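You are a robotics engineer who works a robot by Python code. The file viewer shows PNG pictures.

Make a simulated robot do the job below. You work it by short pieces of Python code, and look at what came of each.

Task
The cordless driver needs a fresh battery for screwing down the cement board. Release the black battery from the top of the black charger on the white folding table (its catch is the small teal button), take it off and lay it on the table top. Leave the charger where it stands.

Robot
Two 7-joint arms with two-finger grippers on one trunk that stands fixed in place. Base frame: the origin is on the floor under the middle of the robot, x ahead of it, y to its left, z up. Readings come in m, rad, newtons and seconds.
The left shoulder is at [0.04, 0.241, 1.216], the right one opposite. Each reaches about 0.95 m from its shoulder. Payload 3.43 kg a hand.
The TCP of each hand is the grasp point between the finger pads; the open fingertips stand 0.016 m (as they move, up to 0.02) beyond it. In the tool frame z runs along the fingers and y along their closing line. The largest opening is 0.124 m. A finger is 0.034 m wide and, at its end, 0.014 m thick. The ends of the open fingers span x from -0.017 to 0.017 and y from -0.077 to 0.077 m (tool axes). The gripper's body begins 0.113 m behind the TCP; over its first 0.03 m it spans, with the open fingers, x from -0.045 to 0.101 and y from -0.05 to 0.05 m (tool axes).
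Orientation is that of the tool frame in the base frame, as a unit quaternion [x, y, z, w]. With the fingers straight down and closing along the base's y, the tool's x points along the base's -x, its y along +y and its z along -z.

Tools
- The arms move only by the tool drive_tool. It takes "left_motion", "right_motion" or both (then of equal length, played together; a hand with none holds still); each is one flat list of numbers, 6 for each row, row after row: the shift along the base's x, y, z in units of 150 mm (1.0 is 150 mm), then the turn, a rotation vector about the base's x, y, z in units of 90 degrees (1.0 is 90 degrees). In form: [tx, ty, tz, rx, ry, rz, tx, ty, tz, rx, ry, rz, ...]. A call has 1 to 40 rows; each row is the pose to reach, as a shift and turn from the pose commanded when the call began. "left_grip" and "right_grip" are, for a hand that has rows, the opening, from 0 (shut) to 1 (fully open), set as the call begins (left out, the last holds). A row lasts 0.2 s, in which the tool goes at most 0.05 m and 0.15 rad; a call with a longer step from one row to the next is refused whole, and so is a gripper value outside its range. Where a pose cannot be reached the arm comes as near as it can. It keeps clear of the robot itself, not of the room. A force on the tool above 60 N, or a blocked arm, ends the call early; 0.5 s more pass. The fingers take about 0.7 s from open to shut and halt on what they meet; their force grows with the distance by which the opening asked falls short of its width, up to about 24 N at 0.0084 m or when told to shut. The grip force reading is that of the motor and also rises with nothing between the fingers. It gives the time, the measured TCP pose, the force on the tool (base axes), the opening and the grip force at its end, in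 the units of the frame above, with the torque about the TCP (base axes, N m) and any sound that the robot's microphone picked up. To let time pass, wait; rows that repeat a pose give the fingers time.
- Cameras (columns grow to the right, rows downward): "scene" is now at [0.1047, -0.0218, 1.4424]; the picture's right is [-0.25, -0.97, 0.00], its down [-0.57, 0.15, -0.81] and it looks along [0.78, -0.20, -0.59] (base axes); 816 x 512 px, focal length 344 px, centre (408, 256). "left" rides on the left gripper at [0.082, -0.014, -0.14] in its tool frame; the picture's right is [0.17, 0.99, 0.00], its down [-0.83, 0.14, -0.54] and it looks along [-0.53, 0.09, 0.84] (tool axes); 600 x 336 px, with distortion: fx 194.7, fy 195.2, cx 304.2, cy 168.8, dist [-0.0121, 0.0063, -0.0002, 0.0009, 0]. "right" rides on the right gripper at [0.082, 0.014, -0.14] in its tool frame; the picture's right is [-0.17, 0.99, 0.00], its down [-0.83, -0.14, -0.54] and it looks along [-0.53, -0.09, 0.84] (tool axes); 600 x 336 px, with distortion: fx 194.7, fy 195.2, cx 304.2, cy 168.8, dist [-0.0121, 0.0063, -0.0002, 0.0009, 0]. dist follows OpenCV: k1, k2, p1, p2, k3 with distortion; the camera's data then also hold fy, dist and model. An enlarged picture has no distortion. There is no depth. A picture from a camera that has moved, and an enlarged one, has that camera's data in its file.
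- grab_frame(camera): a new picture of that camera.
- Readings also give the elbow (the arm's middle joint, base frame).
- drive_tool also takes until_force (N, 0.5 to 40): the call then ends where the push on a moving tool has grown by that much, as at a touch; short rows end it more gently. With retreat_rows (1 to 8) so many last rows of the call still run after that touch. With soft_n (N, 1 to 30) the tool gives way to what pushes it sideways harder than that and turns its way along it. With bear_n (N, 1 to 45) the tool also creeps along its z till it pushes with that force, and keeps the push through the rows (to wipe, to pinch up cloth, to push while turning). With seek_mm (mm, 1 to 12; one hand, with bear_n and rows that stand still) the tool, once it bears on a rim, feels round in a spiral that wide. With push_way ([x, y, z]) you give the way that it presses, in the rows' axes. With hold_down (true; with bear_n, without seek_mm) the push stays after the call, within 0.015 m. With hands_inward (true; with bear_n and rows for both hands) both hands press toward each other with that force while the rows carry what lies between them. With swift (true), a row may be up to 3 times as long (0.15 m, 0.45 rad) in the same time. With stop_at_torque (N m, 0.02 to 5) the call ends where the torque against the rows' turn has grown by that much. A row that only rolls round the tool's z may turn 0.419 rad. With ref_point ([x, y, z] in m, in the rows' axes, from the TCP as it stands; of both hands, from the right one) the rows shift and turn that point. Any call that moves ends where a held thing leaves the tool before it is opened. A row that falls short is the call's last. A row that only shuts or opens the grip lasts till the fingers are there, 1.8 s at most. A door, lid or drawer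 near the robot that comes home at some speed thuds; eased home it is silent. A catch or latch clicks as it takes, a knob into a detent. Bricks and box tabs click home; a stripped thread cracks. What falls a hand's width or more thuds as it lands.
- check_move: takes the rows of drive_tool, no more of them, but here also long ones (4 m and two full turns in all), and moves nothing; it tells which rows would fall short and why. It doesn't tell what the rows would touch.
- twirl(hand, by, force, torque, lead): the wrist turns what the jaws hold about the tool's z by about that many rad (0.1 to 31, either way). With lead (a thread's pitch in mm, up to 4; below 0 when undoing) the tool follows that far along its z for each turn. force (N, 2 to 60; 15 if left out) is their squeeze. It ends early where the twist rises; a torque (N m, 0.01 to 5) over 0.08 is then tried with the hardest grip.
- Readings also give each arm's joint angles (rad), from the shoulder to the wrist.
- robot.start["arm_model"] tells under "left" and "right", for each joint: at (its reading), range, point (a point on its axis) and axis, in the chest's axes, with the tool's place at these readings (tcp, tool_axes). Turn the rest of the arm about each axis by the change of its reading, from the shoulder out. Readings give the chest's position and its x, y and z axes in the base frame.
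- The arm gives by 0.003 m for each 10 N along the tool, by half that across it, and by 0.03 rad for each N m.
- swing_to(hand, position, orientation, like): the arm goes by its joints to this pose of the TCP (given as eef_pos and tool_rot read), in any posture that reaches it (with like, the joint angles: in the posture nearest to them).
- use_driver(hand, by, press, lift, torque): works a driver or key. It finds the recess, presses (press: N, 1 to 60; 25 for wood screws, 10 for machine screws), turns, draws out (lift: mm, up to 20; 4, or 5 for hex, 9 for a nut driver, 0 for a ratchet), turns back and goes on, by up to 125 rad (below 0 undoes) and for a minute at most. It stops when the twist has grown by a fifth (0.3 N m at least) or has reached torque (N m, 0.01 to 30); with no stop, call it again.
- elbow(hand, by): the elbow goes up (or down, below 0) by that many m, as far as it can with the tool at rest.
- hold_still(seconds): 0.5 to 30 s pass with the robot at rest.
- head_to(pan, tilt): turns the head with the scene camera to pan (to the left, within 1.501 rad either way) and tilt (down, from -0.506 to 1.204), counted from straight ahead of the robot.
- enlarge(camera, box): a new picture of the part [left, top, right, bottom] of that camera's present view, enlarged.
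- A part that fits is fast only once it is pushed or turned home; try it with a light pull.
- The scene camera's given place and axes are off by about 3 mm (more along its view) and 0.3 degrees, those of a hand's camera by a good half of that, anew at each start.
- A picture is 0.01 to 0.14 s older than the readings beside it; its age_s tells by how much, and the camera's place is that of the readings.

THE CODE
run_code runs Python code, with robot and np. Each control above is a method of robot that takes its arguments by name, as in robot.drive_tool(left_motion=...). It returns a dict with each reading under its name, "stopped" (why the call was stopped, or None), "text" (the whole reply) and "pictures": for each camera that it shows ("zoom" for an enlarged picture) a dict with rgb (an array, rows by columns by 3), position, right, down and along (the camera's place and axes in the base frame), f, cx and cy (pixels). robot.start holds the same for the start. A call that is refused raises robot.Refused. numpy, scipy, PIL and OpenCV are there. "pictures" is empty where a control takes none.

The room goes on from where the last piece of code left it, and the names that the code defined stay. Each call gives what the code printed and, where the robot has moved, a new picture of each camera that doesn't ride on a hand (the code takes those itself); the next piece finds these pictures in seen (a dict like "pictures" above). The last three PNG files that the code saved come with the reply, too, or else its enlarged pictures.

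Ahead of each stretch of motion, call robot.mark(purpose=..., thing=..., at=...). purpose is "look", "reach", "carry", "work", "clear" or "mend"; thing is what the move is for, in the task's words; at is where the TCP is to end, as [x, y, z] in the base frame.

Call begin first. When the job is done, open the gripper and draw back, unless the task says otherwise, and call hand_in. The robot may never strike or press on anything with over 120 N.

Request:
begin()

```text
The code runs in /workdir/runs/start0.
time_s: 0.0
left_eef_pos: [0.4911, 0.006, 0.9833]
left_tool_rot: [0.211, 0.977, -0.001, 0.001]
left_ft_force: [0.2, 0.0, -0.1]
left_torque: [-0.02, 0.01, 0.04]
left_grip_width: 0.1239
left_grip_force: 0.1
left_joint angles: [1.527, 0.316, -1.482, 1.698, 2.213, -2.025, 1.628]
left_elbow: [0.3979, 0.3268, 1.1967]
right_eef_pos: [0.4274, -0.4873, 1.0298]
right_tool_rot: [0.212, 0.977, 0.0, 0.0]
right_ft_force: [0.4, -0.2, 0.0]
right_torque: [0.03, -0.03, -0.01]
right_grip_width: 0.1241
right_grip_force: 0.0
right_joint angles: [1.651, -0.319, 1.491, 1.883, 0.792, 2.021, 1.325]
right_elbow: [0.3956, -0.1547, 1.2432]
chest position: [0.0005, 0.0002, 1.2156]
chest axes: [[1.0, 0.0, 0.0], [0.0, 1.0, 0.0], [0.0, 0.0, 1.0]]
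head pan, tilt: [-0.251, 0.63]
at 0 s; pictures: scene
```

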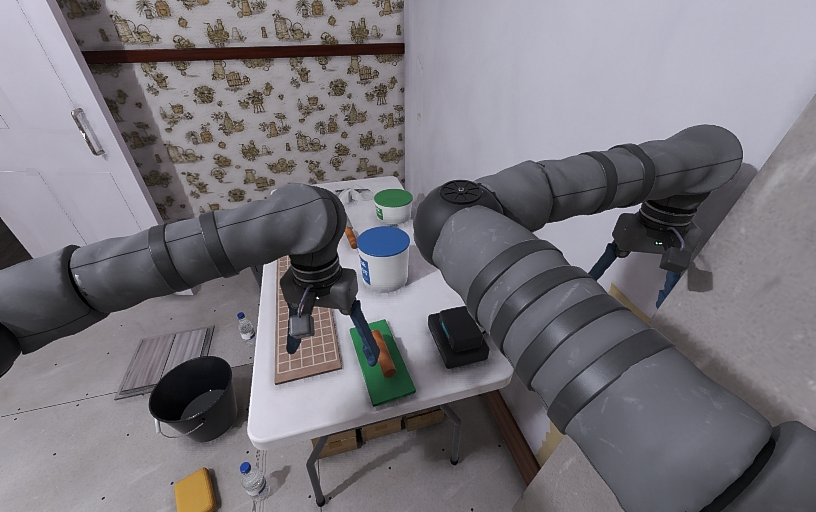

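```python
from PIL import Image
def save(p,name):
    Image.fromarray(np.asarray(p['rgb']).astype('uint8')).save(name)
r=robot.enlarge(camera="scene",box=[405,285,515,385])
z=r['pictures']['zoom']; save(z,'z.png'); print({k:v for k,v in z.items() if k!='rgb'}, z['rgb'].shape)
z0=z
for c in ['left','right']:
    r=robot.grab_frame(camera=c); p=r['pictures'][c]; save(p,c+'.png'); print({k:v for k,v in p.items() if k!='rgb'})
print(robot.start['arm_model'])
print(robot.start.keys())
```

```text
{'position': array([ 0.1047, -0.0218,  1.4424]), 'right': array([-0.2485, -0.9686,  0.    ]), 'down': array([-0.5707,  0.1464, -0.808 ]), 'along': array([ 0.7826, -0.2008, -0.5892]), 'f': 1759.6, 'cx': 141.8, 'cy': -148.5, 'age_s': 0.128} (512, 816, 3)
{'position': array([0.4103, 0.0264, 1.1229]), 'right': array([ 0.2574,  0.9663, -0.0011]), 'down': array([ 0.8141, -0.2163,  0.5389]), 'along': array([ 0.5205, -0.1396, -0.8423]), 'f': 194.7, 'cx': 304.2, 'cy': 168.8, 'fy': 195.2, 'dist': array([-0.0121,  0.0063, -0.0002,  0.0009,  0.    ]), 'model': 'radial', 'age_s': 0.128}
{'position': array([ 0.3581, -0.4409,  1.1707]), 'right': array([ 0.5575,  0.8301, -0.0013]), 'down': array([ 0.7   , -0.4693,  0.5383]), 'along': array([ 0.4463, -0.301 , -0.8428]), 'f': 194.7, 'cx': 304.2, 'cy': 168.8, 'fy': 195.2, 'dist': array([-0.0121,  0.0063, -0.0002,  0.0009,  0.    ]), 'model': 'radial', 'age_s': 0.112}
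{'left': {'at': [1.52646, 0.31608, -1.48248, 1.69786, 2.21325, -2.02493, 1.62822], 'range': [[-1.15192, 2.96706], [-0.40143, 2.56563], [-2.56563, 2.56563], [0.03491, 2.51327], [-2.86234, 2.86234], [-2.86234, 2.86234], [-3.00197, 3.00197]], 'point': [[0.04, 0.1683, 0.0], [0.04, 0.2412, 0.0], [0.1443, 0.2754, -0.0046], [0.3976, 0.3255, -0.0131], [0.4485, 0.2272, -0.0057], [0.4915, 0.0058, 0.0122], [0.4916, 0.0058, -0.0428]], 'axis': [[0.0, -1.0, 0.0], [0.0443, 0.0, 0.999], [-0.9495, -0.3108, 0.0421], [-0.0167, -0.0839, -0.9963], [-0.1903, 0.9785, -0.0792], [-0.767, 0.4025, 0.4997], [-0.0004, 0.0004, 1.0]], 'slides': [False, False, False, False, False, False, False], 'tcp': [0.4916, 0.0057, -0.2328], 'tool_axes': [[-0.9108, 0.413, -0.0005], [0.413, 0.9108, -0.0002], [0.0004, -0.0004, -1.0]]}, 'right': {'at': [1.65108, -0.31992, 1.49086, 1.88234, 0.79238, 2.02127, 1.3254], 'range': [[-1.15192, 2.96706], [-0.40143, 2.56563], [-2.56563, 2.56563], [0.03491, 2.51327], [-2.86234, 2.86234], [-2.86234, 2.86234], [-3.00197, 3.00197]], 'point': [[0.04, -0.1684, 0.0], [0.04, -0.2413, 0.0], [0.144, -0.2067, 0.0084], [0.3961, -0.1556, 0.0312], [0.4273, -0.2615, 0.0426], [0.4276, -0.4871, 0.0598], [0.4276, -0.4871, 0.0048]], 'axis': [[0.0, -1.0, 0.0], [0.0803, 0.0, -0.9968], [0.9462, 0.3145, 0.0762], [0.105, -0.0758, -0.9916], [0.0012, -0.9971, 0.0763], [0.6777, -0.5391, -0.5002], [0.0, 0.0, -1.0]], 'slides': [False, False, False, False, False, False, False], 'tcp': [0.4276, -0.4871, -0.1852], 'tool_axes': [[-0.9104, 0.4138, 0.0], [0.4138, 0.9104, 0.0], [0.0, 0.0, -1.0]]}}
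dict_keys(['stopped', 'text', 'time_s', 'left_eef_pos', 'left_tool_rot', 'left_ft_force', 'left_torque', 'left_grip_width', 'left_grip_force', 'left_joint angles', 'left_elbow', 'right_eef_pos', 'right_tool_rot', 'right_ft_force', 'right_torque', 'right_grip_width', 'right_grip_force', 'right_joint angles', 'right_elbow', 'chest position', 'chest axes', 'head pan, tilt', 'pictures', 'arm_model'])
at 0 s; pictures: z.png, left.png, right.png
```

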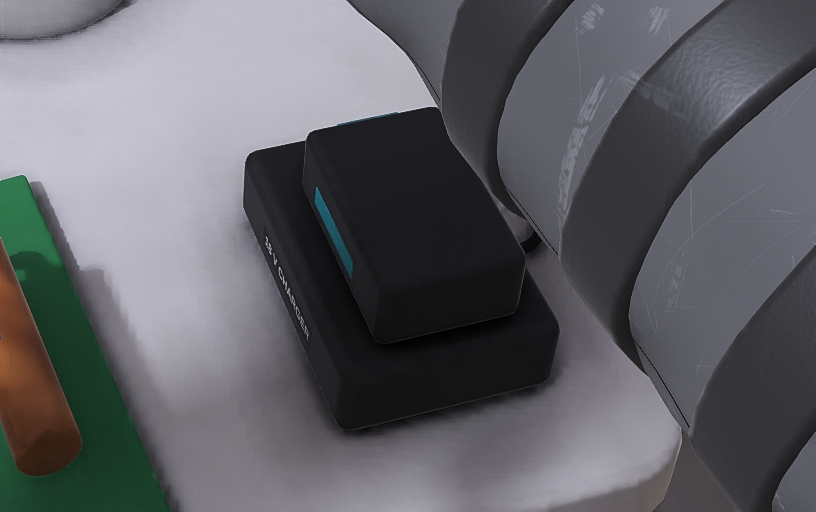

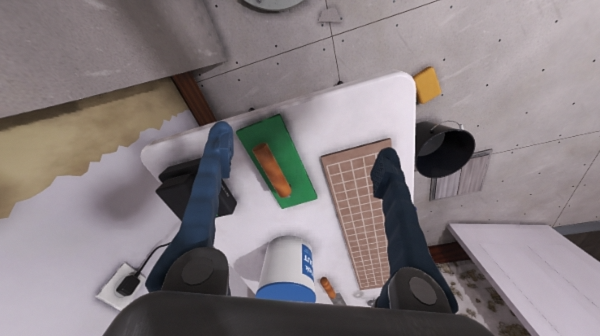

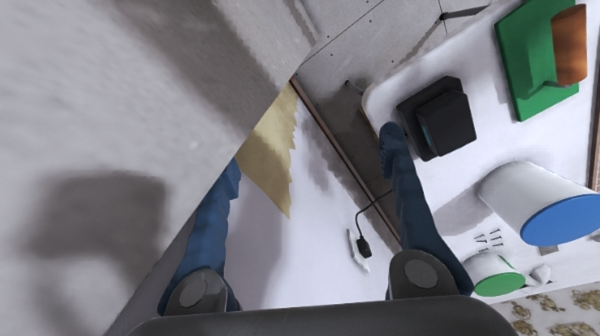

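```python
def bright(p,name,g=0.55):
    a=np.asarray(p['rgb']).astype(float)/255
    Image.fromarray((a**g*255).astype('uint8')).save(name)
r=robot.enlarge(camera="right",box=[375,60,505,175]); zr=r['pictures']['zoom']; bright(zr,'zr.png'); print({k:v for k,v in zr.items() if k!='rgb'}, zr['rgb'].shape)
r=robot.enlarge(camera="left",box=[135,135,265,235]); zl=r['pictures']['zoom']; bright(zl,'zl.png'); print({k:v for k,v in zl.items() if k!='rgb'}, zl['rgb'].shape)
r=robot.enlarge(camera="scene",box=[415,295,505,375]); zs=r['pictures']['zoom']; bright(zs,'zs.png'); print({k:v for k,v in zs.items() if k!='rgb'}, zs['rgb'].shape)
```

```text
{'position': array([ 0.3581, -0.4409,  1.1707]), 'right': array([ 0.5575,  0.8301, -0.0013]), 'down': array([ 0.7   , -0.4693,  0.5383]), 'along': array([ 0.4463, -0.301 , -0.8428]), 'f': 560.7, 'cx': -92.1, 'cy': 313.7, 'age_s': 0.112} (332, 600, 3)
{'position': array([0.4103, 0.0264, 1.1229]), 'right': array([ 0.2574,  0.9663, -0.0011]), 'down': array([ 0.8141, -0.2163,  0.5389]), 'along': array([ 0.5205, -0.1396, -0.8423]), 'f': 643.1, 'cx': 646.7, 'cy': 111.9, 'age_s': 0.128} (332, 600, 3)
{'position': array([ 0.1047, -0.0218,  1.4424]), 'right': array([-0.2485, -0.9686,  0.    ]), 'down': array([-0.5707,  0.1464, -0.808 ]), 'along': array([ 0.7826, -0.2008, -0.5892]), 'f': 2199.5, 'cx': 75.2, 'cy': -249.6, 'age_s': 0.128} (512, 816, 3)
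at 0 s; pictures: zr.png, zl.png, zs.png
```

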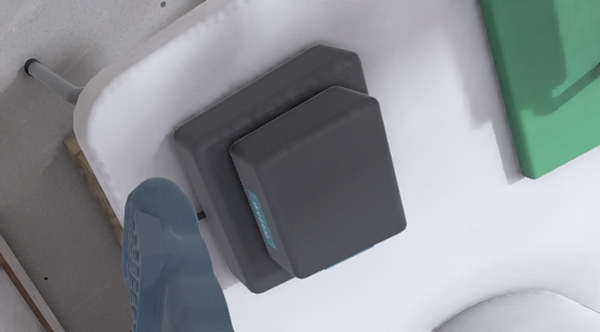

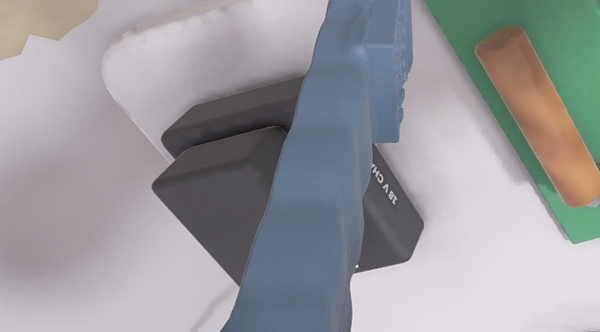

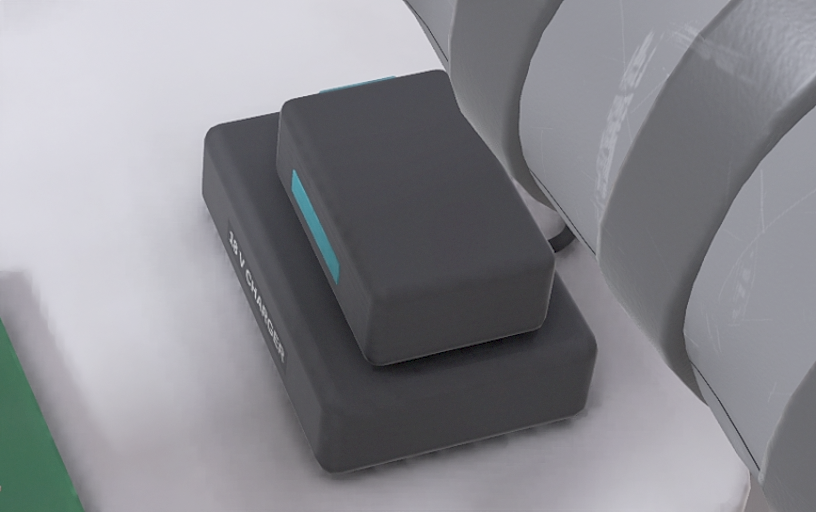

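```python
def ray(p,u,v):
    d=p['along']+p['right']*(u-p['cx'])/p['f']+p['down']*(v-p['cy'])/p.get('fy',p['f'])
    return np.array(p['position']),d/np.linalg.norm(d)
def tri(*obs):
    A=np.zeros((3,3));b=np.zeros(3);rs=[ray(*o) for o in obs]
    for o,d in rs:
        M=np.eye(3)-np.outer(d,d);A+=M;b+=M@o
    x=np.linalg.solve(A,b)
    return x.round(4),[round(float(np.linalg.norm(np.cross(x-o,d))),4) for o,d in rs]
def proj(p,X):
    d=np.asarray(X)-p['position'];z=d@p['along']
    return np.stack([p['cx']+p['f']*(d@p['right'])/z,p['cy']+p.get('fy',p['f'])*(d@p['down'])/z],-1)
def onz(p,u,v,z):
    o,d=ray(p,u,v);return (o+d*(z-o[2])/d[2]).round(4)
print('bat top far-left',tri((zs,283,101),(zr,407,229)))
print('bat top far-right',tri((zs,445,70),(zr,301,278)))
print('bat top near-left',tri((zs,372,297),(zr,377,99),(zl,272,168)))
print('bat top near-right',tri((zs,554,256),(zr,257,165),(zl,153,186)))
print('bat bot near-left',tri((zs,372,365),(zr,335,86),(zl,283,127)))
print('bat bot near-right',tri((zs,545,326),(zr,229,148)))
print('chg bot near-left',tri((zs,326,473),(zr,320,44)))
print('chg top near-left',tri((zs,326,408),(zr,358,54)))
print('chg bot near-right',tri((zs,585,410),(zr,173,133),(zl,193,108)))
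print('chg top near-right',tri((zs,596,343),(zl,162,135)))
print('chg top far-left',tri((zs,207,128),(zl,410,260)))
print('chg bot far-left',tri((zs,202,195),(zl,424,224)))
print('button',tri((zs,320,91),(zr,374,247)),tri((zs,395,76),(zr,327,269)))
```

```text
bat top far-left (array([ 0.6722, -0.2512,  0.828 ]), [0.0031, 0.0031])
bat top far-right (array([ 0.6723, -0.3186,  0.8278]), [0.0034, 0.0034])
bat top near-left (array([ 0.5772, -0.25  ,  0.8215]), [0.0046, 0.0041, 0.0024])
bat top near-right (array([ 0.5726, -0.321 ,  0.8265]), [0.0054, 0.0022, 0.0034])
bat bot near-left (array([ 0.5708, -0.253 ,  0.7903]), [0.0046, 0.0024, 0.0024])
bat bot near-right (array([ 0.5724, -0.3217,  0.792 ]), [0.0029, 0.0029])
chg bot near-left (array([ 0.56  , -0.2352,  0.7498]), [0.0034, 0.0034])
chg top near-left (array([ 0.5629, -0.2336,  0.7846]), [0.0033, 0.0033])
chg bot near-right (array([ 0.5612, -0.3391,  0.7486]), [0.0047, 0.0021, 0.0029])
chg top near-right (array([ 0.56  , -0.3347,  0.789 ]), [0.0054, 0.0054])
chg top far-left (array([ 0.702 , -0.2308,  0.7875]), [0.0039, 0.0039])
chg bot far-left (array([ 0.6969, -0.2279,  0.7546]), [0.0035, 0.0035])
button (array([ 0.6791, -0.2692,  0.8224]), [0.003, 0.003]) (array([ 0.6784, -0.3003,  0.8235]), [0.0031, 0.0031])
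at 0 s; pictures: none, as the robot has not moved
```

```python
import cv2
sc=robot.grab_frame(camera='scene')['pictures']['scene']
pl0=robot.grab_frame(camera='left')['pictures']['left']
pr0=robot.grab_frame(camera='right')['pictures']['right']
def projd(p,X):
    d=np.asarray(X)-p['position'];z=d@p['along'];x=(d@p['right'])/z;y=(d@p['down'])/z
    if 'dist' in p:
        k1,k2,p1,p2,k3=p['dist'];r2=x*x+y*y;c=1+k1*r2+k2*r2*r2
        x,y=x*c+2*p1*x*y+p2*(r2+2*x*x),y*c+p1*(r2+2*y*y)+2*p2*x*y
    return np.stack([p['cx']+p['f']*x,p['cy']+p.get('fy',p['f'])*y],-1)
def top(p,z,x0,x1,y0,y1,s,grid=0.05,g=0.8):
    xs=np.arange(x1,x0,-s);ys=np.arange(y1,y0,-s)
    X,Y=np.meshgrid(xs,ys,indexing='ij');uv=projd(p,np.stack([X,Y,np.full_like(X,z)],-1)).astype('float32')
    im=cv2.remap(((np.asarray(p['rgb'])/255.)**g*255).astype('uint8'),uv[...,0],uv[...,1],cv2.INTER_CUBIC)
    for x in np.arange(np.ceil(x0/grid)*grid,x1,grid):
        i=int(round((x1-x)/s));cv2.line(im,(0,i),(im.shape[1],i),(255,255,0),1);cv2.putText(im,'%.2f'%x,(0,i-2),0,0.35,(255,0,0))
    for y in np.arange(np.ceil(y0/grid)*grid,y1,grid):
        j=int(round((y1-y)/s));cv2.line(im,(j,0),(j,im.shape[0]),(255,255,0),1);cv2.putText(im,'%.2f'%y,(j+1,10),0,0.35,(255,0,0))
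    return im
zz=robot.enlarge(camera='scene',box=[240,200,540,460])['pictures']['zoom']
a=top(zz,0.75,0.4,1.05,-0.45,0.25,0.001);b=top(pl0,0.75,0.4,1.05,-0.45,0.25,0.001);c=top(pr0,0.75,0.4,1.05,-0.45,0.25,0.001)
Image.fromarray(a).save('t1.png');Image.fromarray(b).save('t2.png');Image.fromarray(c).save('t3.png')
```

```text
at 0 s; pictures: t1.png, t2.png, t3.png
```

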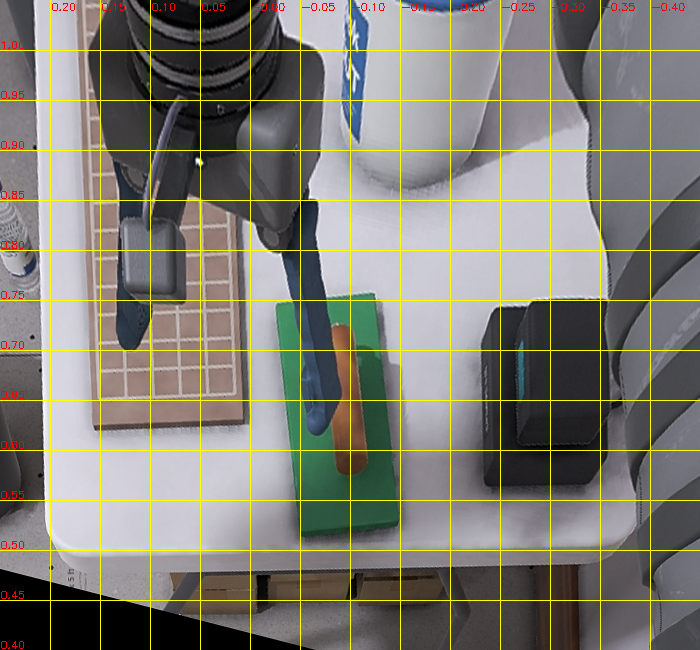

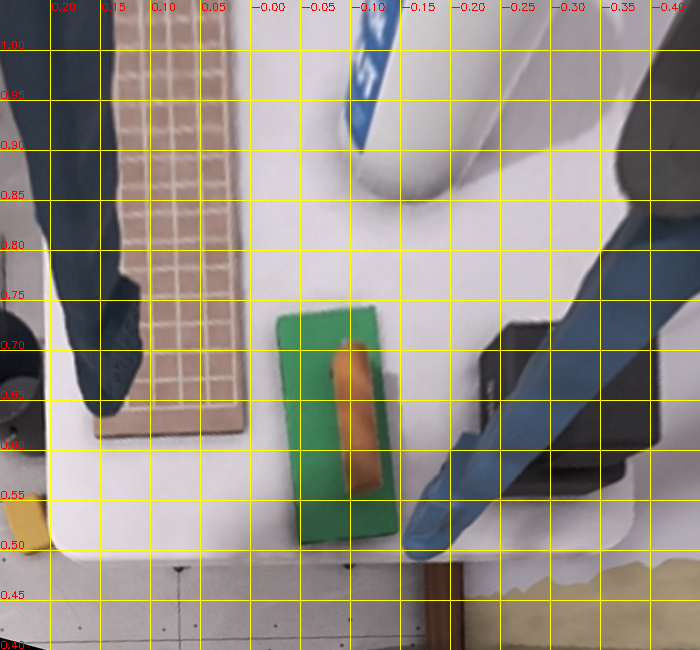

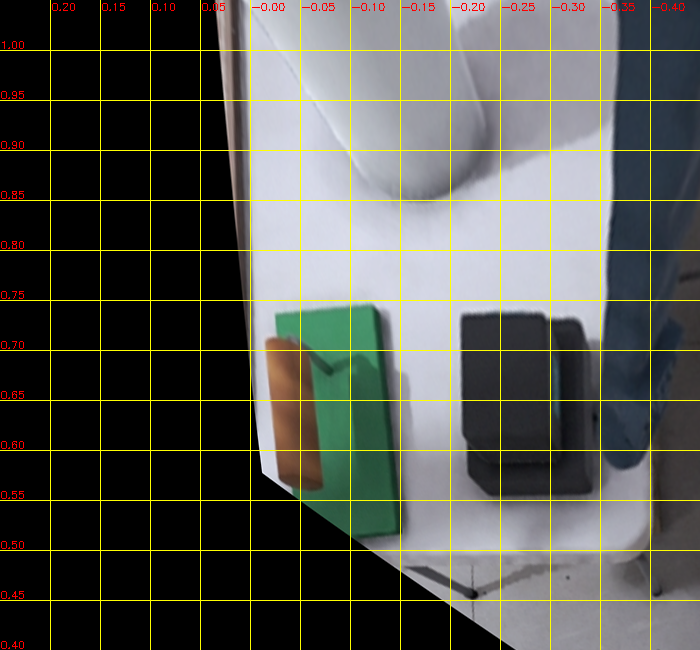

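```python
r=robot.enlarge(camera="scene",box=[260,250,420,380]); f1=r['pictures']['zoom']; bright(f1,'f1.png')
r=robot.enlarge(camera="scene",box=[570,195,730,320]); f2=r['pictures']['zoom']; bright(f2,'f2.png')
r=robot.enlarge(camera="left",box=[140,100,470,310]); f3=r['pictures']['zoom']; bright(f3,'f3.png')
```

```text
at 0 s; pictures: f1.png, f2.png, f3.png
```

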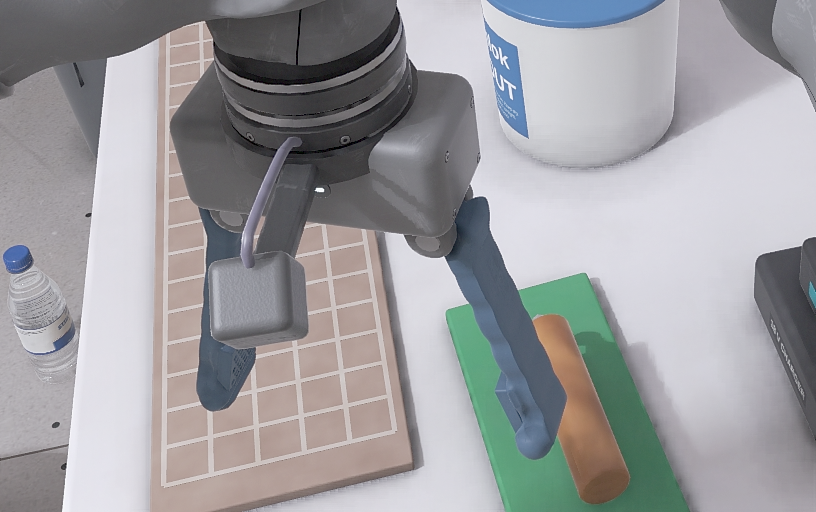

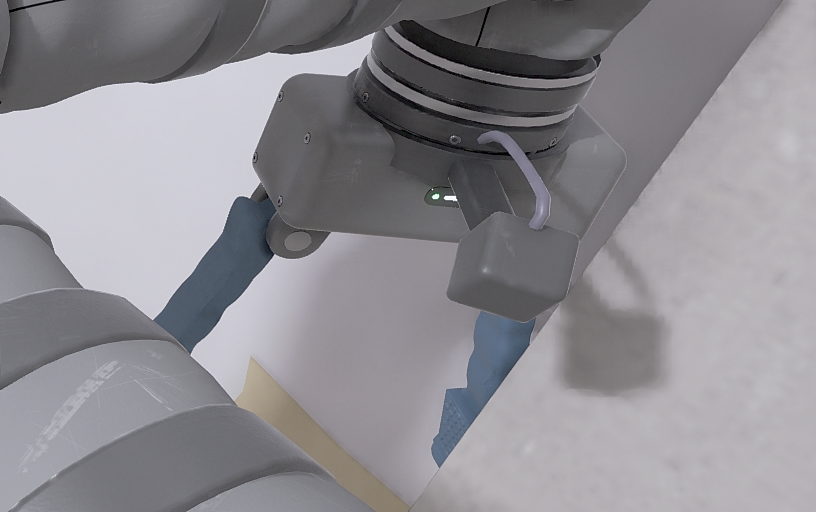

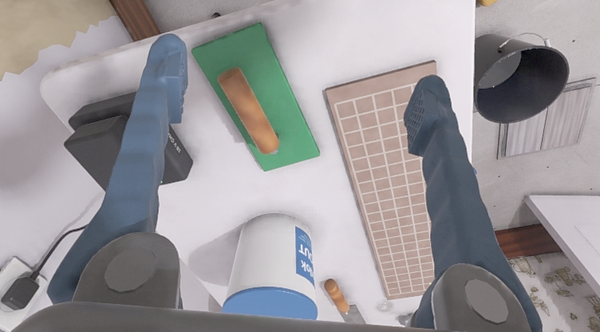

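```python
from scipy.spatial.transform import Rotation as Rot
def undist(p,u,v):
    K=np.array([[p['f'],0,p['cx']],[0,p['fy'],p['cy']],[0,0,1]])
    q=cv2.undistortPoints(np.array([[[u,v]]],float),K,np.array(p['dist']),P=K)[0,0];return q
def plane(p,a,b):
    if 'dist' in p: a=undist(p,*a);b=undist(p,*b)
    o,d1=ray(p,*a);_,d2=ray(p,*b);n=np.cross(d1,d2);return o,n/np.linalg.norm(n)
o,n=plane(pr0,(290,79),(190,215))
for uv in [(785,0),(600,252),(530,345),(410,508)]:
    o2,d=ray(f2,*uv);t=((o-o2)@n)/(d@n);print('board edge',(o2+t*d).round(3))
print('plug',tri((pr0,*undist(pr0,364,247)),(pl0,*undist(pl0,128,286))))
r=robot.enlarge(camera="scene",box=[335,295,405,375]); f1=r['pictures']['zoom']; bright(f1,'f1.png')
r=robot.enlarge(camera="left",box=[185,112,255,192]); f3=r['pictures']['zoom']; bright(f3,'f3.png')
r=robot.enlarge(camera="left",box=[350,138,420,218]); f4=r['pictures']['zoom']; bright(f4,'f4.png')
```

```text
board edge [ 0.376 -0.516  1.254]
board edge [ 0.376 -0.502  1.163]
board edge [ 0.375 -0.494  1.125]
board edge [ 0.375 -0.482  1.047]
plug (array([ 0.8034, -0.5567,  0.8614]), [0.0011, 0.0011])
at 0 s; pictures: f1.png, f3.png, f4.png
```

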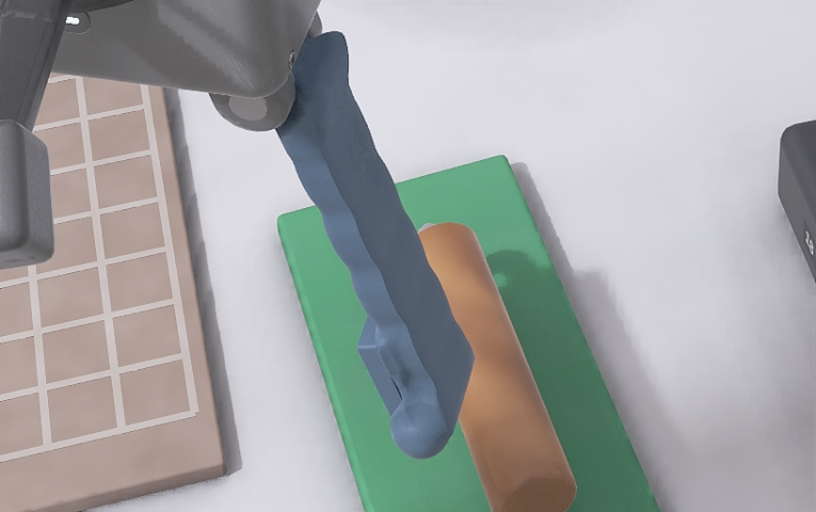

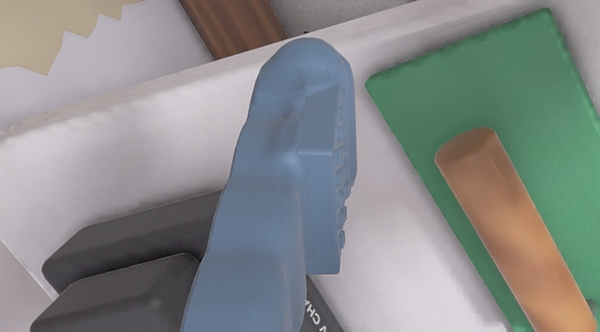

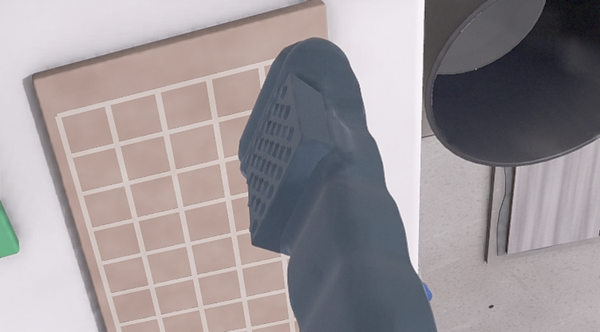

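```python
S=robot.start
PL=np.array(S['left_eef_pos']);RL=Rot.from_quat(S['left_tool_rot'])
PR=np.array(S['right_eef_pos']);RR=Rot.from_quat(S['right_tool_rot'])
for nm,a,b in [('pad up',(359,347),(333,153)),('pad low',(392,418),(340,84)),('ball',(420,430),(303,85))]:
    x,e=tri((f1,*a),(f3,*b));print(nm,RL.inv().apply(x-PL).round(4),e)
x,e=tri((f1,247,108),(pl0,*undist(pl0,196,270)));print('pivot',RL.inv().apply(x-PL).round(4),e)
def frame(z,y):
    z=np.array(z,float);z/=np.linalg.norm(z);y=np.array(y,float);y-=z*(y@z);y/=np.linalg.norm(y)
    return Rot.from_matrix(np.stack([np.cross(y,z),y,z],1))
def rows(P0,R0,poses):
    out=[]
    for P,R in poses:
        out+=list((np.array(P)-P0)/0.15)+list((R*R0.inv()).as_rotvec()/(np.pi/2))
    return [float(v) for v in out]
sm=lambda t:(lambda u:u*u*(3-2*u))(np.clip(t,0,1))
def slerp(R0,R1,s): return Rot.from_rotvec((R1*R0.inv()).as_rotvec()*s)*R0
RB=frame([0,0,-1],[-1,0,0])
N=22
PRh=np.array([0.625,-0.287,0.885])
rp=[(np.r_[PR[:2]+(PRh-PR)[:2]*sm(i/N/0.9),PR[2]+(PRh-PR)[2]*sm(i/N)],slerp(RR,RB,sm((i/N-0.08)/0.92))) for i in range(1,N+1)]
print(robot.check_move(right_motion=rows(PR,RR,rp+[([0.625,-0.287,0.815],RB),([0.69,-0.287,0.815],RB),([0.71,-0.287,0.815],RB),([0.73,-0.287,0.815],RB)]))['text'])
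```

```text
pad up [ 0.0156 -0.055  -0.0282] [0.0026, 0.0026]
pad low [ 0.0166 -0.0615 -0.0041] [0.0024, 0.0024]
ball [ 0.0151 -0.0687 -0.0008] [0.0011, 0.0011]
pivot [ 0.0157 -0.0379 -0.1069] [0.0023, 0.0023]
right hand would fall short: row 26 (row 26: the arm is stretched; short by 0.007 m and 0.0 rad; no clear posture reaches the last pose from here; it does with the tool turned by [0.0, -0.262, 0.0] rad about the base axes)
at 0 s; pictures: scene
```

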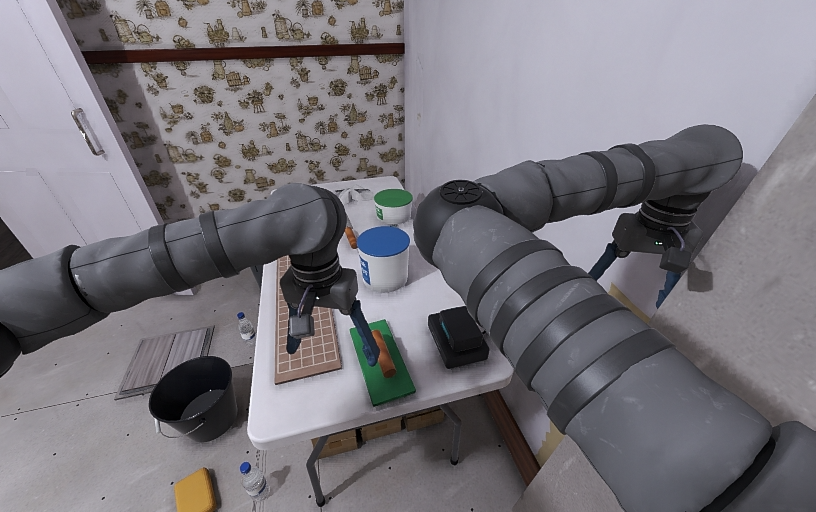

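```python
print('handle',tri((sc,388,372),(pl0,*undist(pl0,260,150))),tri((sc,377,333),(pl0,*undist(pl0,286,194))))
th=np.radians(40)
RLp=frame([0,-np.sin(th),-np.cos(th)],[0,1,0])
PLh=np.array([0.598,-0.212,0.835])
lp=[(np.r_[PL[:2]+(PLh-PL)[:2]*sm(i/N/0.95),PL[2]+(PLh-PL)[2]*sm(i/N)],slerp(RL,RLp,sm(i/N))) for i in range(1,N+1)]
r=robot.check_move(right_motion=rows(PR,RR,rp+[([0.625,-0.287,0.815],RB),([0.69,-0.287,0.815],RB)]),left_motion=rows(PL,RL,lp+[([0.598,-0.221,0.79],RLp),([0.598,-0.221,0.778],RLp)]))
print(r['text'])
def steps(P0,R0,ps):
    a=[(P0,R0)]+list(ps)
    return max(np.linalg.norm(np.array(a[i+1][0])-a[i][0]) for i in range(len(ps))),max((a[i+1][1]*a[i][1].inv()).magnitude() for i in range(len(ps)))
print(steps(PR,RR,rp),steps(PL,RL,lp))
for P,R in [(PR,RR)]+rp[:10]:
    print((P+R.apply([0.101,-0.005,-0.14])).round(3),(P+R.apply([0.017,-0.077,0.01])).round(3),(P+R.apply([0.03,-0.055,-0.15])).round(3))
```

```text
handle (array([ 0.5422, -0.0901,  0.8172]), [0.001, 0.001]) (array([ 0.6806, -0.0895,  0.7818]), [0.0039, 0.0039])
every row is in reach
(np.float64(0.023391939851634513), 0.14775515528409439) (np.float64(0.02012109846413386), 0.05515964273856742)
[ 0.333 -0.45   1.17 ] [ 0.38 -0.55  1.02] [ 0.377 -0.525  1.18 ]
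[ 0.335 -0.449  1.169] [ 0.381 -0.549  1.019] [ 0.379 -0.523  1.179]
[ 0.339 -0.444  1.166] [ 0.386 -0.545  1.016] [ 0.383 -0.519  1.176]
[ 0.345 -0.44   1.162] [ 0.394 -0.539  1.012] [ 0.39  -0.514  1.172]
[ 0.352 -0.435  1.157] [ 0.405 -0.532  1.007] [ 0.401 -0.507  1.167]
[ 0.361 -0.431  1.151] [ 0.421 -0.524  1.001] [ 0.414 -0.5    1.161]
[ 0.371 -0.428  1.143] [ 0.439 -0.515  0.993] [ 0.43  -0.491  1.153]
[ 0.383 -0.425  1.135] [ 0.46  -0.505  0.985] [ 0.449 -0.482  1.145]
[ 0.397 -0.423  1.126] [ 0.483 -0.493  0.976] [ 0.47  -0.471  1.136]
[ 0.414 -0.421  1.117] [ 0.508 -0.479  0.967] [ 0.492 -0.46   1.127]
[ 0.433 -0.42   1.107] [ 0.534 -0.464  0.957] [ 0.515 -0.447  1.117]
at 0 s; pictures: scene
```

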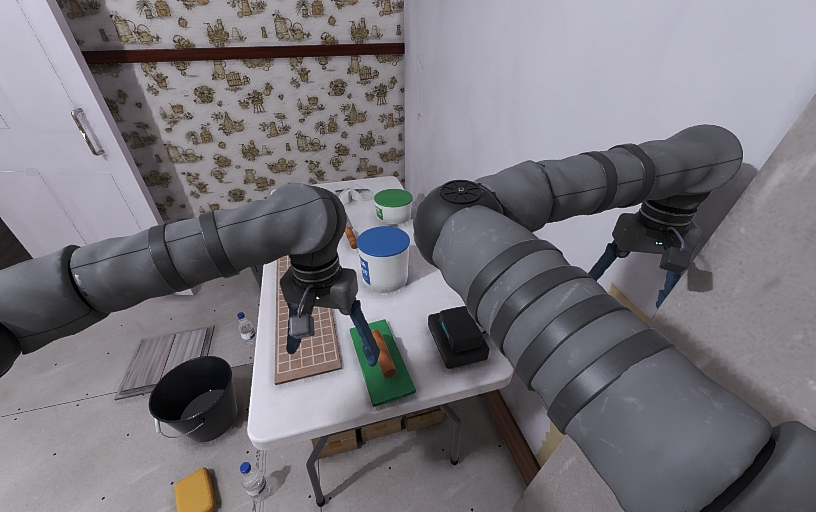

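```python
N=24
rp=[(np.r_[PR[:2]+(PRh-PR)[:2]*sm(i/N/0.9),PR[2]+(PRh-PR)[2]*sm(i/N)],slerp(RR,RB,sm((i/N-0.08)/0.92))) for i in range(1,N+1)]
lp=[(np.r_[PL[:2]+(PLh-PL)[:2]*sm(i/N/0.95),PL[2]+(PLh-PL)[2]*sm(i/N)],slerp(RL,RLp,sm(i/N))) for i in range(1,N+1)]
robot.mark(purpose="reach",thing="black battery on the black charger",at=[float(v) for v in PRh])
r=robot.drive_tool(right_motion=rows(PR,RR,rp),left_motion=rows(PL,RL,lp),left_grip=0.15,right_grip=1.0)
print(r['text']);S1=r
pl1=robot.grab_frame(camera='left')['pictures']['left'];pr1=robot.grab_frame(camera='right')['pictures']['right']
def big(p,name,k=2,g=0.6):
    a=(np.asarray(p['rgb'])/255.)**g*255
    Image.fromarray(cv2.resize(a.astype('uint8'),None,fx=k,fy=k,interpolation=cv2.INTER_CUBIC)).save(name)
big(pl1,'l.png');big(pr1,'r.png')
```

```text
time_s: 6.1
left_eef_pos: [0.5982, -0.2117, 0.8359]
left_tool_rot: [0.001, 0.94, -0.34, 0.001]
left_ft_force: [-1.0, -0.7, 0.2]
left_torque: [0.0, 0.0, 0.01]
left_grip_width: 0.019
left_grip_force: 0.0
left_joint angles: [1.059, -0.089, -1.159, 0.867, 1.744, -1.236, 1.052]
left_elbow: [0.3612, 0.1787, 1.0469]
right_eef_pos: [0.6246, -0.2863, 0.8849]
right_tool_rot: [0.708, -0.706, -0.002, -0.001]
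right_ft_force: [0.3, -0.4, -0.5]
right_torque: [0.02, -0.04, 0.03]
right_grip_width: 0.1241
right_grip_force: 0.0
right_joint angles: [1.92, -0.305, 2.52, 1.309, 0.609, 1.096, 0.663]
right_elbow: [0.3819, -0.1482, 1.3131]
left joints allow a turn about the tool's z of: [4.014, -1.92]
right joints allow a turn about the tool's z of: [2.443, -3.665]
chest position: [0.0005, 0.0001, 1.2156]
chest axes: [[1.0, 0.0, 0.0], [0.0, 1.0, 0.0001], [0.0, -0.0001, 1.0]]
head pan, tilt: [-0.251, 0.63]
at 6 s; pictures: scene, l.png, r.png
```

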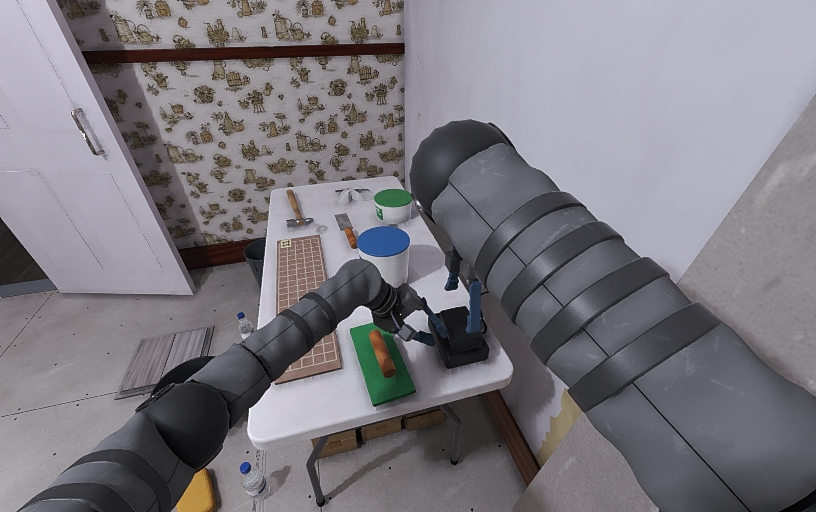

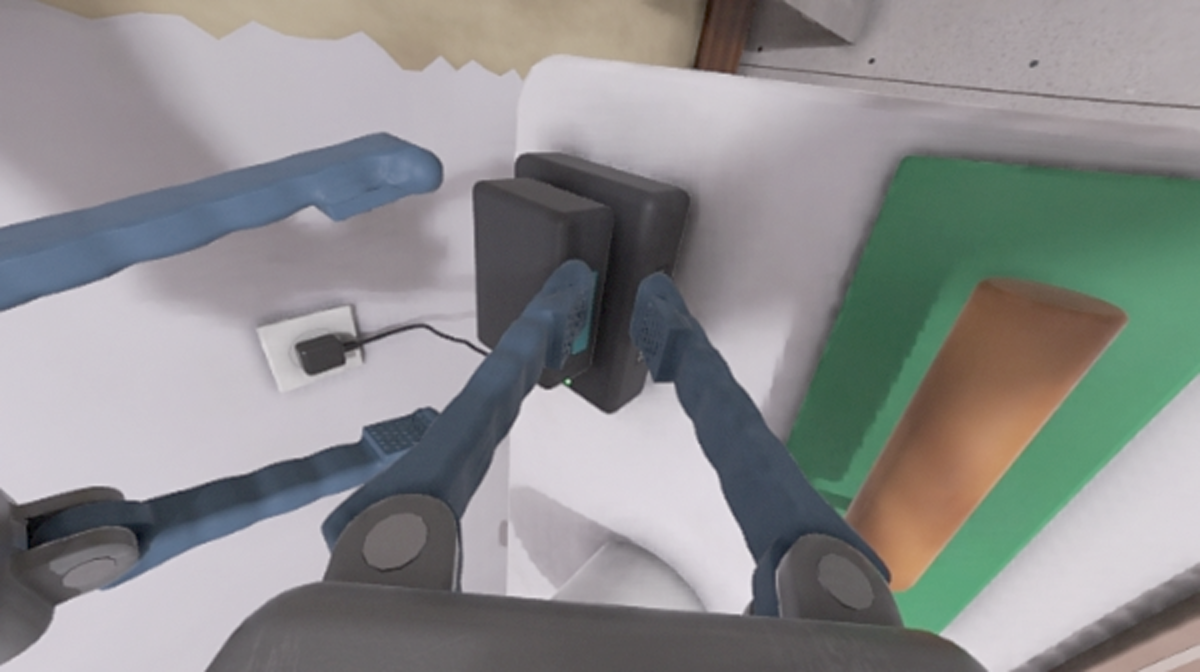

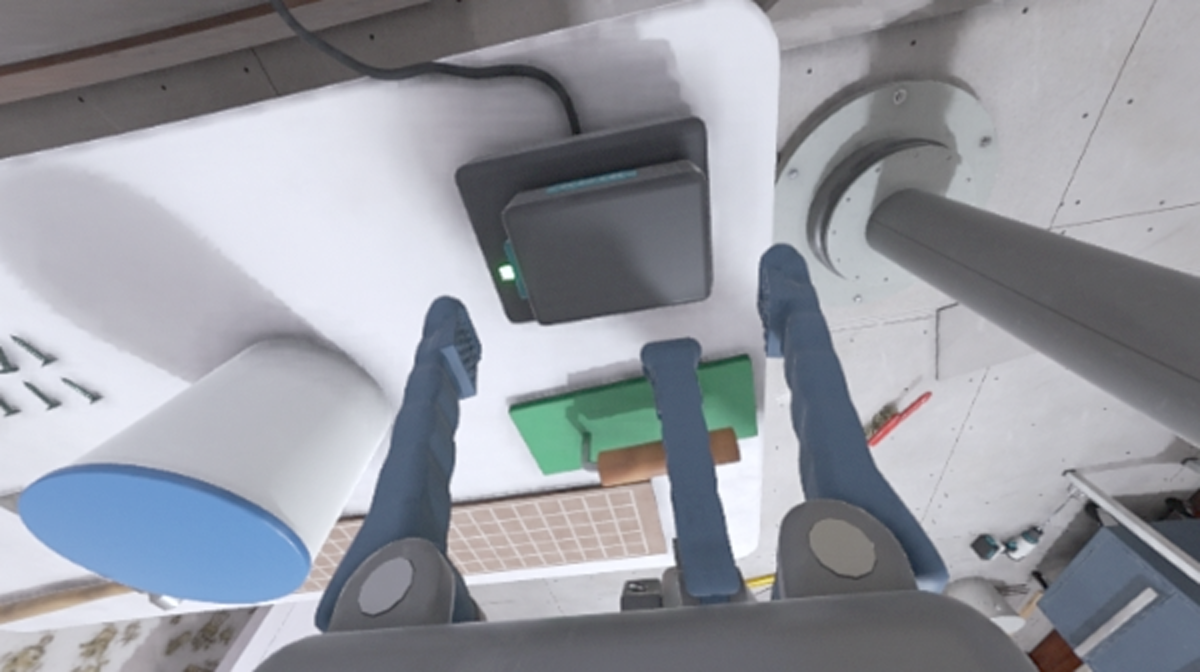

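```python
zr1=robot.enlarge(camera="right",box=[215,50,370,170])['pictures']['zoom'];big(zr1,'r.png',2,0.55)
zl1=robot.enlarge(camera="left",box=[225,68,355,212])['pictures']['zoom'];big(zl1,'l.png',2,0.55)
zb1=robot.enlarge(camera="right",box=[225,100,290,165])['pictures']['zoom'];big(zb1,'b.png',2,0.55)
```

```text
at 6 s; pictures: r.png, l.png, b.png
```

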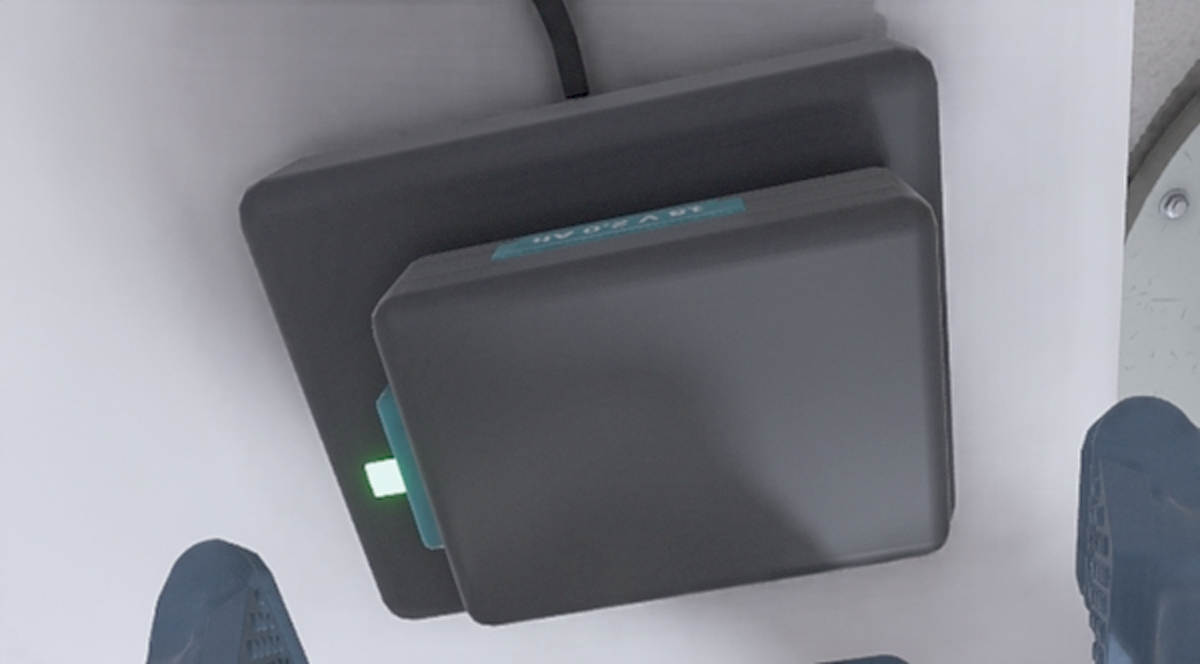

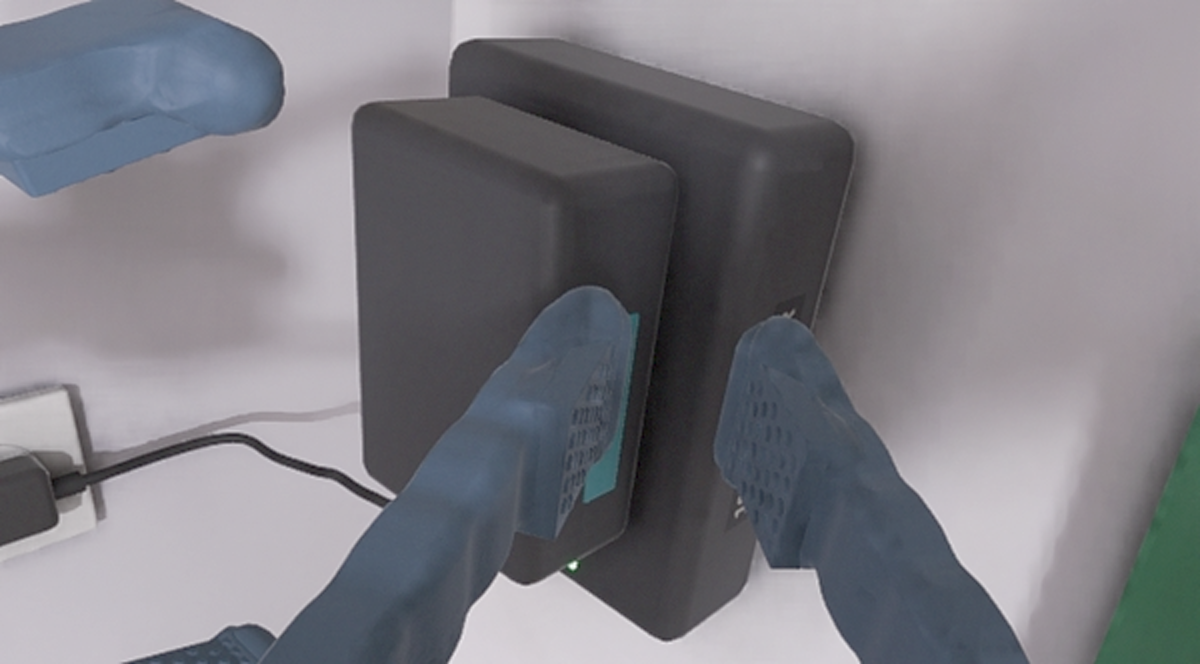

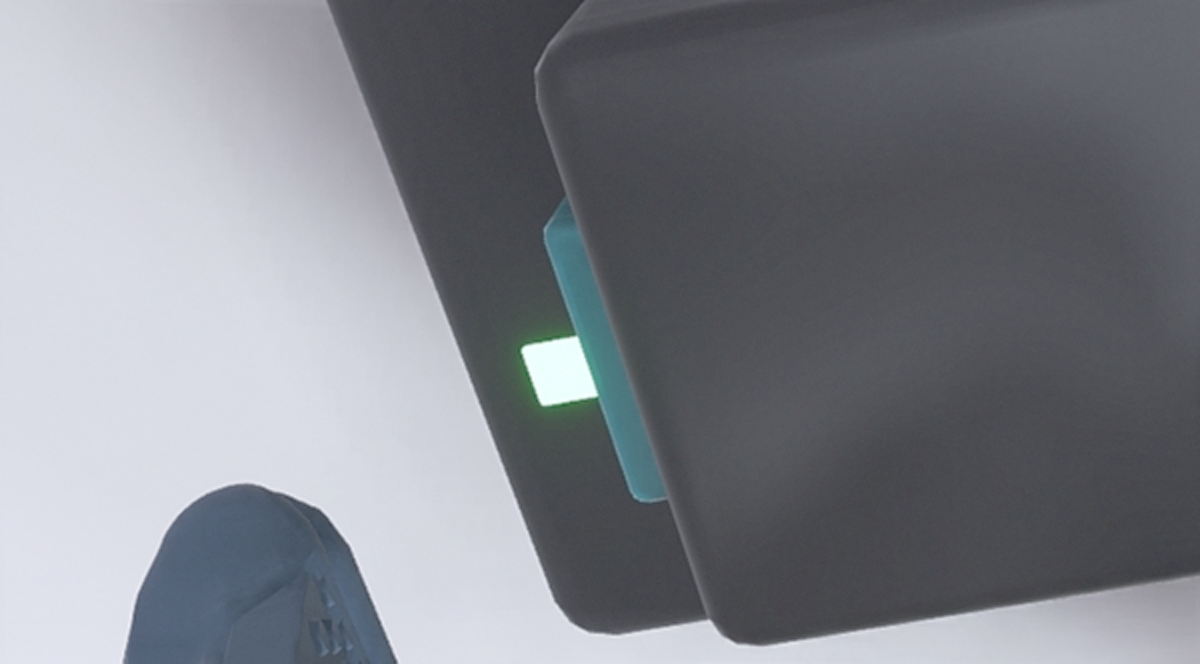

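```python
from scipy.optimize import least_squares
def sdf(X,b,yaw,rad):
    c=np.array([(b[0]+b[1])/2,(b[2]+b[3])/2,(b[4]+b[5])/2]);h=np.array([b[1]-b[0],b[3]-b[2],b[5]-b[4]])/2
    q=np.abs(Rot.from_rotvec([0,0,-yaw]).apply(X-c))-(h-rad)
    return np.linalg.norm(np.maximum(q,0),axis=-1)+np.minimum(q.max(-1),0)-rad
ts=np.arange(0.1,0.65,0.0005)
def mk(p,pts,k): return [ray(p,(u+0.5)/k-0.5,(v+0.5)/k-0.5) for u,v in pts]
rb=mk(zr1,[(450,251),(650,212),(850,172),(395,283),(387,380),(420,480),(455,582),(550,617),(700,592),(900,560),(942,300),(948,480),(912,188)],2)+mk(zl1,[(354,200),(359,350),(362,440),(420,99),(520,109),(630,149),(673,230),(650,390),(633,490),(580,559),(378,486)],2)
rc=mk(zr1,[(350,148),(600,95),(820,49),(265,178),(255,270),(310,412),(370,570),(440,615),(940,130),(955,490)],2)+mk(zl1,[(510,38),(620,56),(780,105),(842,200),(822,290),(710,616),(600,594),(640,626),(449,85)],2)
def fit(rs,x0,rad):
    f=lambda x:[1000*sdf(o+ts[:,None]*d,x[:6],x[6],rad).min() for o,d in rs]
    s=least_squares(f,x0,diff_step=None,x_scale=0.01);return s.x.round(4),np.round(s.fun,1)
for rad in (0.004,0.006):
    B,e=fit(rb,[0.57,0.676,-0.322,-0.25,0.79,0.83,0],rad);print('bat',B,e)
    C,e=fit(rc,[0.557,0.705,-0.338,-0.228,0.75,0.788,0],rad);print('chg',C,e)
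print('button top corners',tri((zb1,544/2,230/2),(zs,395,76)),tri((zb1,634/2,500/2),(zs,320,91)),tri((zb1,544/2,230/2),(zr,327,269)),tri((zb1,634/2,500/2),(zr,374,247)))
for z in (0.815,0.82,0.825): print(onz(zb1,544/2,230/2,z),onz(zb1,634/2,500/2,z))
print('led',tri((zb1,542/2,406/2),(zl1,574/2,569/2)))
print('left tip',tri((zl1,590/2,330/2),(pr1,*undist(pr1,690/2,348/2))))
print('right tip',tri((zl1,228/2,85/2),(pr1,*undist(pr1,781/2,263/2))))
```

```text
bat [ 0.5677  0.6737 -0.3273 -0.2554  0.7818  0.8242  0.023 ] [ 0.3  0.1  0.  -0.3 -0.3 -0.2 -0.3 -0.3 -0.3 -0.1  0.8  0.2  0.1 -0.3
 -0.1 -0.  -0.4 -0.2 -0.5  0.   0.4 -0.1  0.5  0.9]
chg [ 0.5572  0.7084 -0.3465 -0.236   0.7368  0.7794  0.0216] [ 0.2  0.2  0.1 -0.5  0.1 -0.   0.  -0.2  0.6  0.3 -0.3  0.  -0.6 -0.3
  0.4  0.1 -0.6  0.5 -0. ]
bat [ 0.5674  0.6741 -0.3277 -0.2548  0.7812  0.8248  0.0228] [ 0.2 -0.1 -0.1 -0.1 -0.4 -0.3 -0.4 -0.3 -0.4 -0.2  0.7  0.1  0.5 -0.2
 -0.1  0.1 -0.4 -0.2 -0.5  0.   0.4 -0.1  0.6  1. ]
chg [ 0.557   0.7087 -0.3467 -0.2355  0.7364  0.7801  0.0211] [ 0.2  0.2  0.1 -0.4  0.1 -0.1 -0.  -0.3  0.5  0.3 -0.2  0.  -0.6 -0.3
  0.4  0.2 -0.6  0.5  0.1]
button top corners (array([ 0.6811, -0.3046,  0.8199]), [0.0046, 0.0046]) (array([ 0.6805, -0.2722,  0.8201]), [0.0042, 0.0042]) (array([ 0.6767, -0.304 ,  0.8204]), [0.0038, 0.0038]) (array([ 0.6775, -0.2716,  0.8188]), [0.0028, 0.0028])
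[ 0.6789 -0.3062  0.815 ] [ 0.6785 -0.2729  0.815 ]
[ 0.6772 -0.3078  0.82  ] [ 0.6768 -0.2752  0.82  ]
[ 0.6756 -0.3093  0.825 ] [ 0.6752 -0.2775  0.825 ]
led (array([ 0.6976, -0.273 ,  0.7828]), [0.0006, 0.0006])
left tip (array([ 0.5846, -0.2336,  0.8358]), [0.0016, 0.0016])
right tip (array([ 0.5524, -0.2952,  0.8701]), [0.0044, 0.0044])
at 6 s; pictures: none, as the robot has not moved
```

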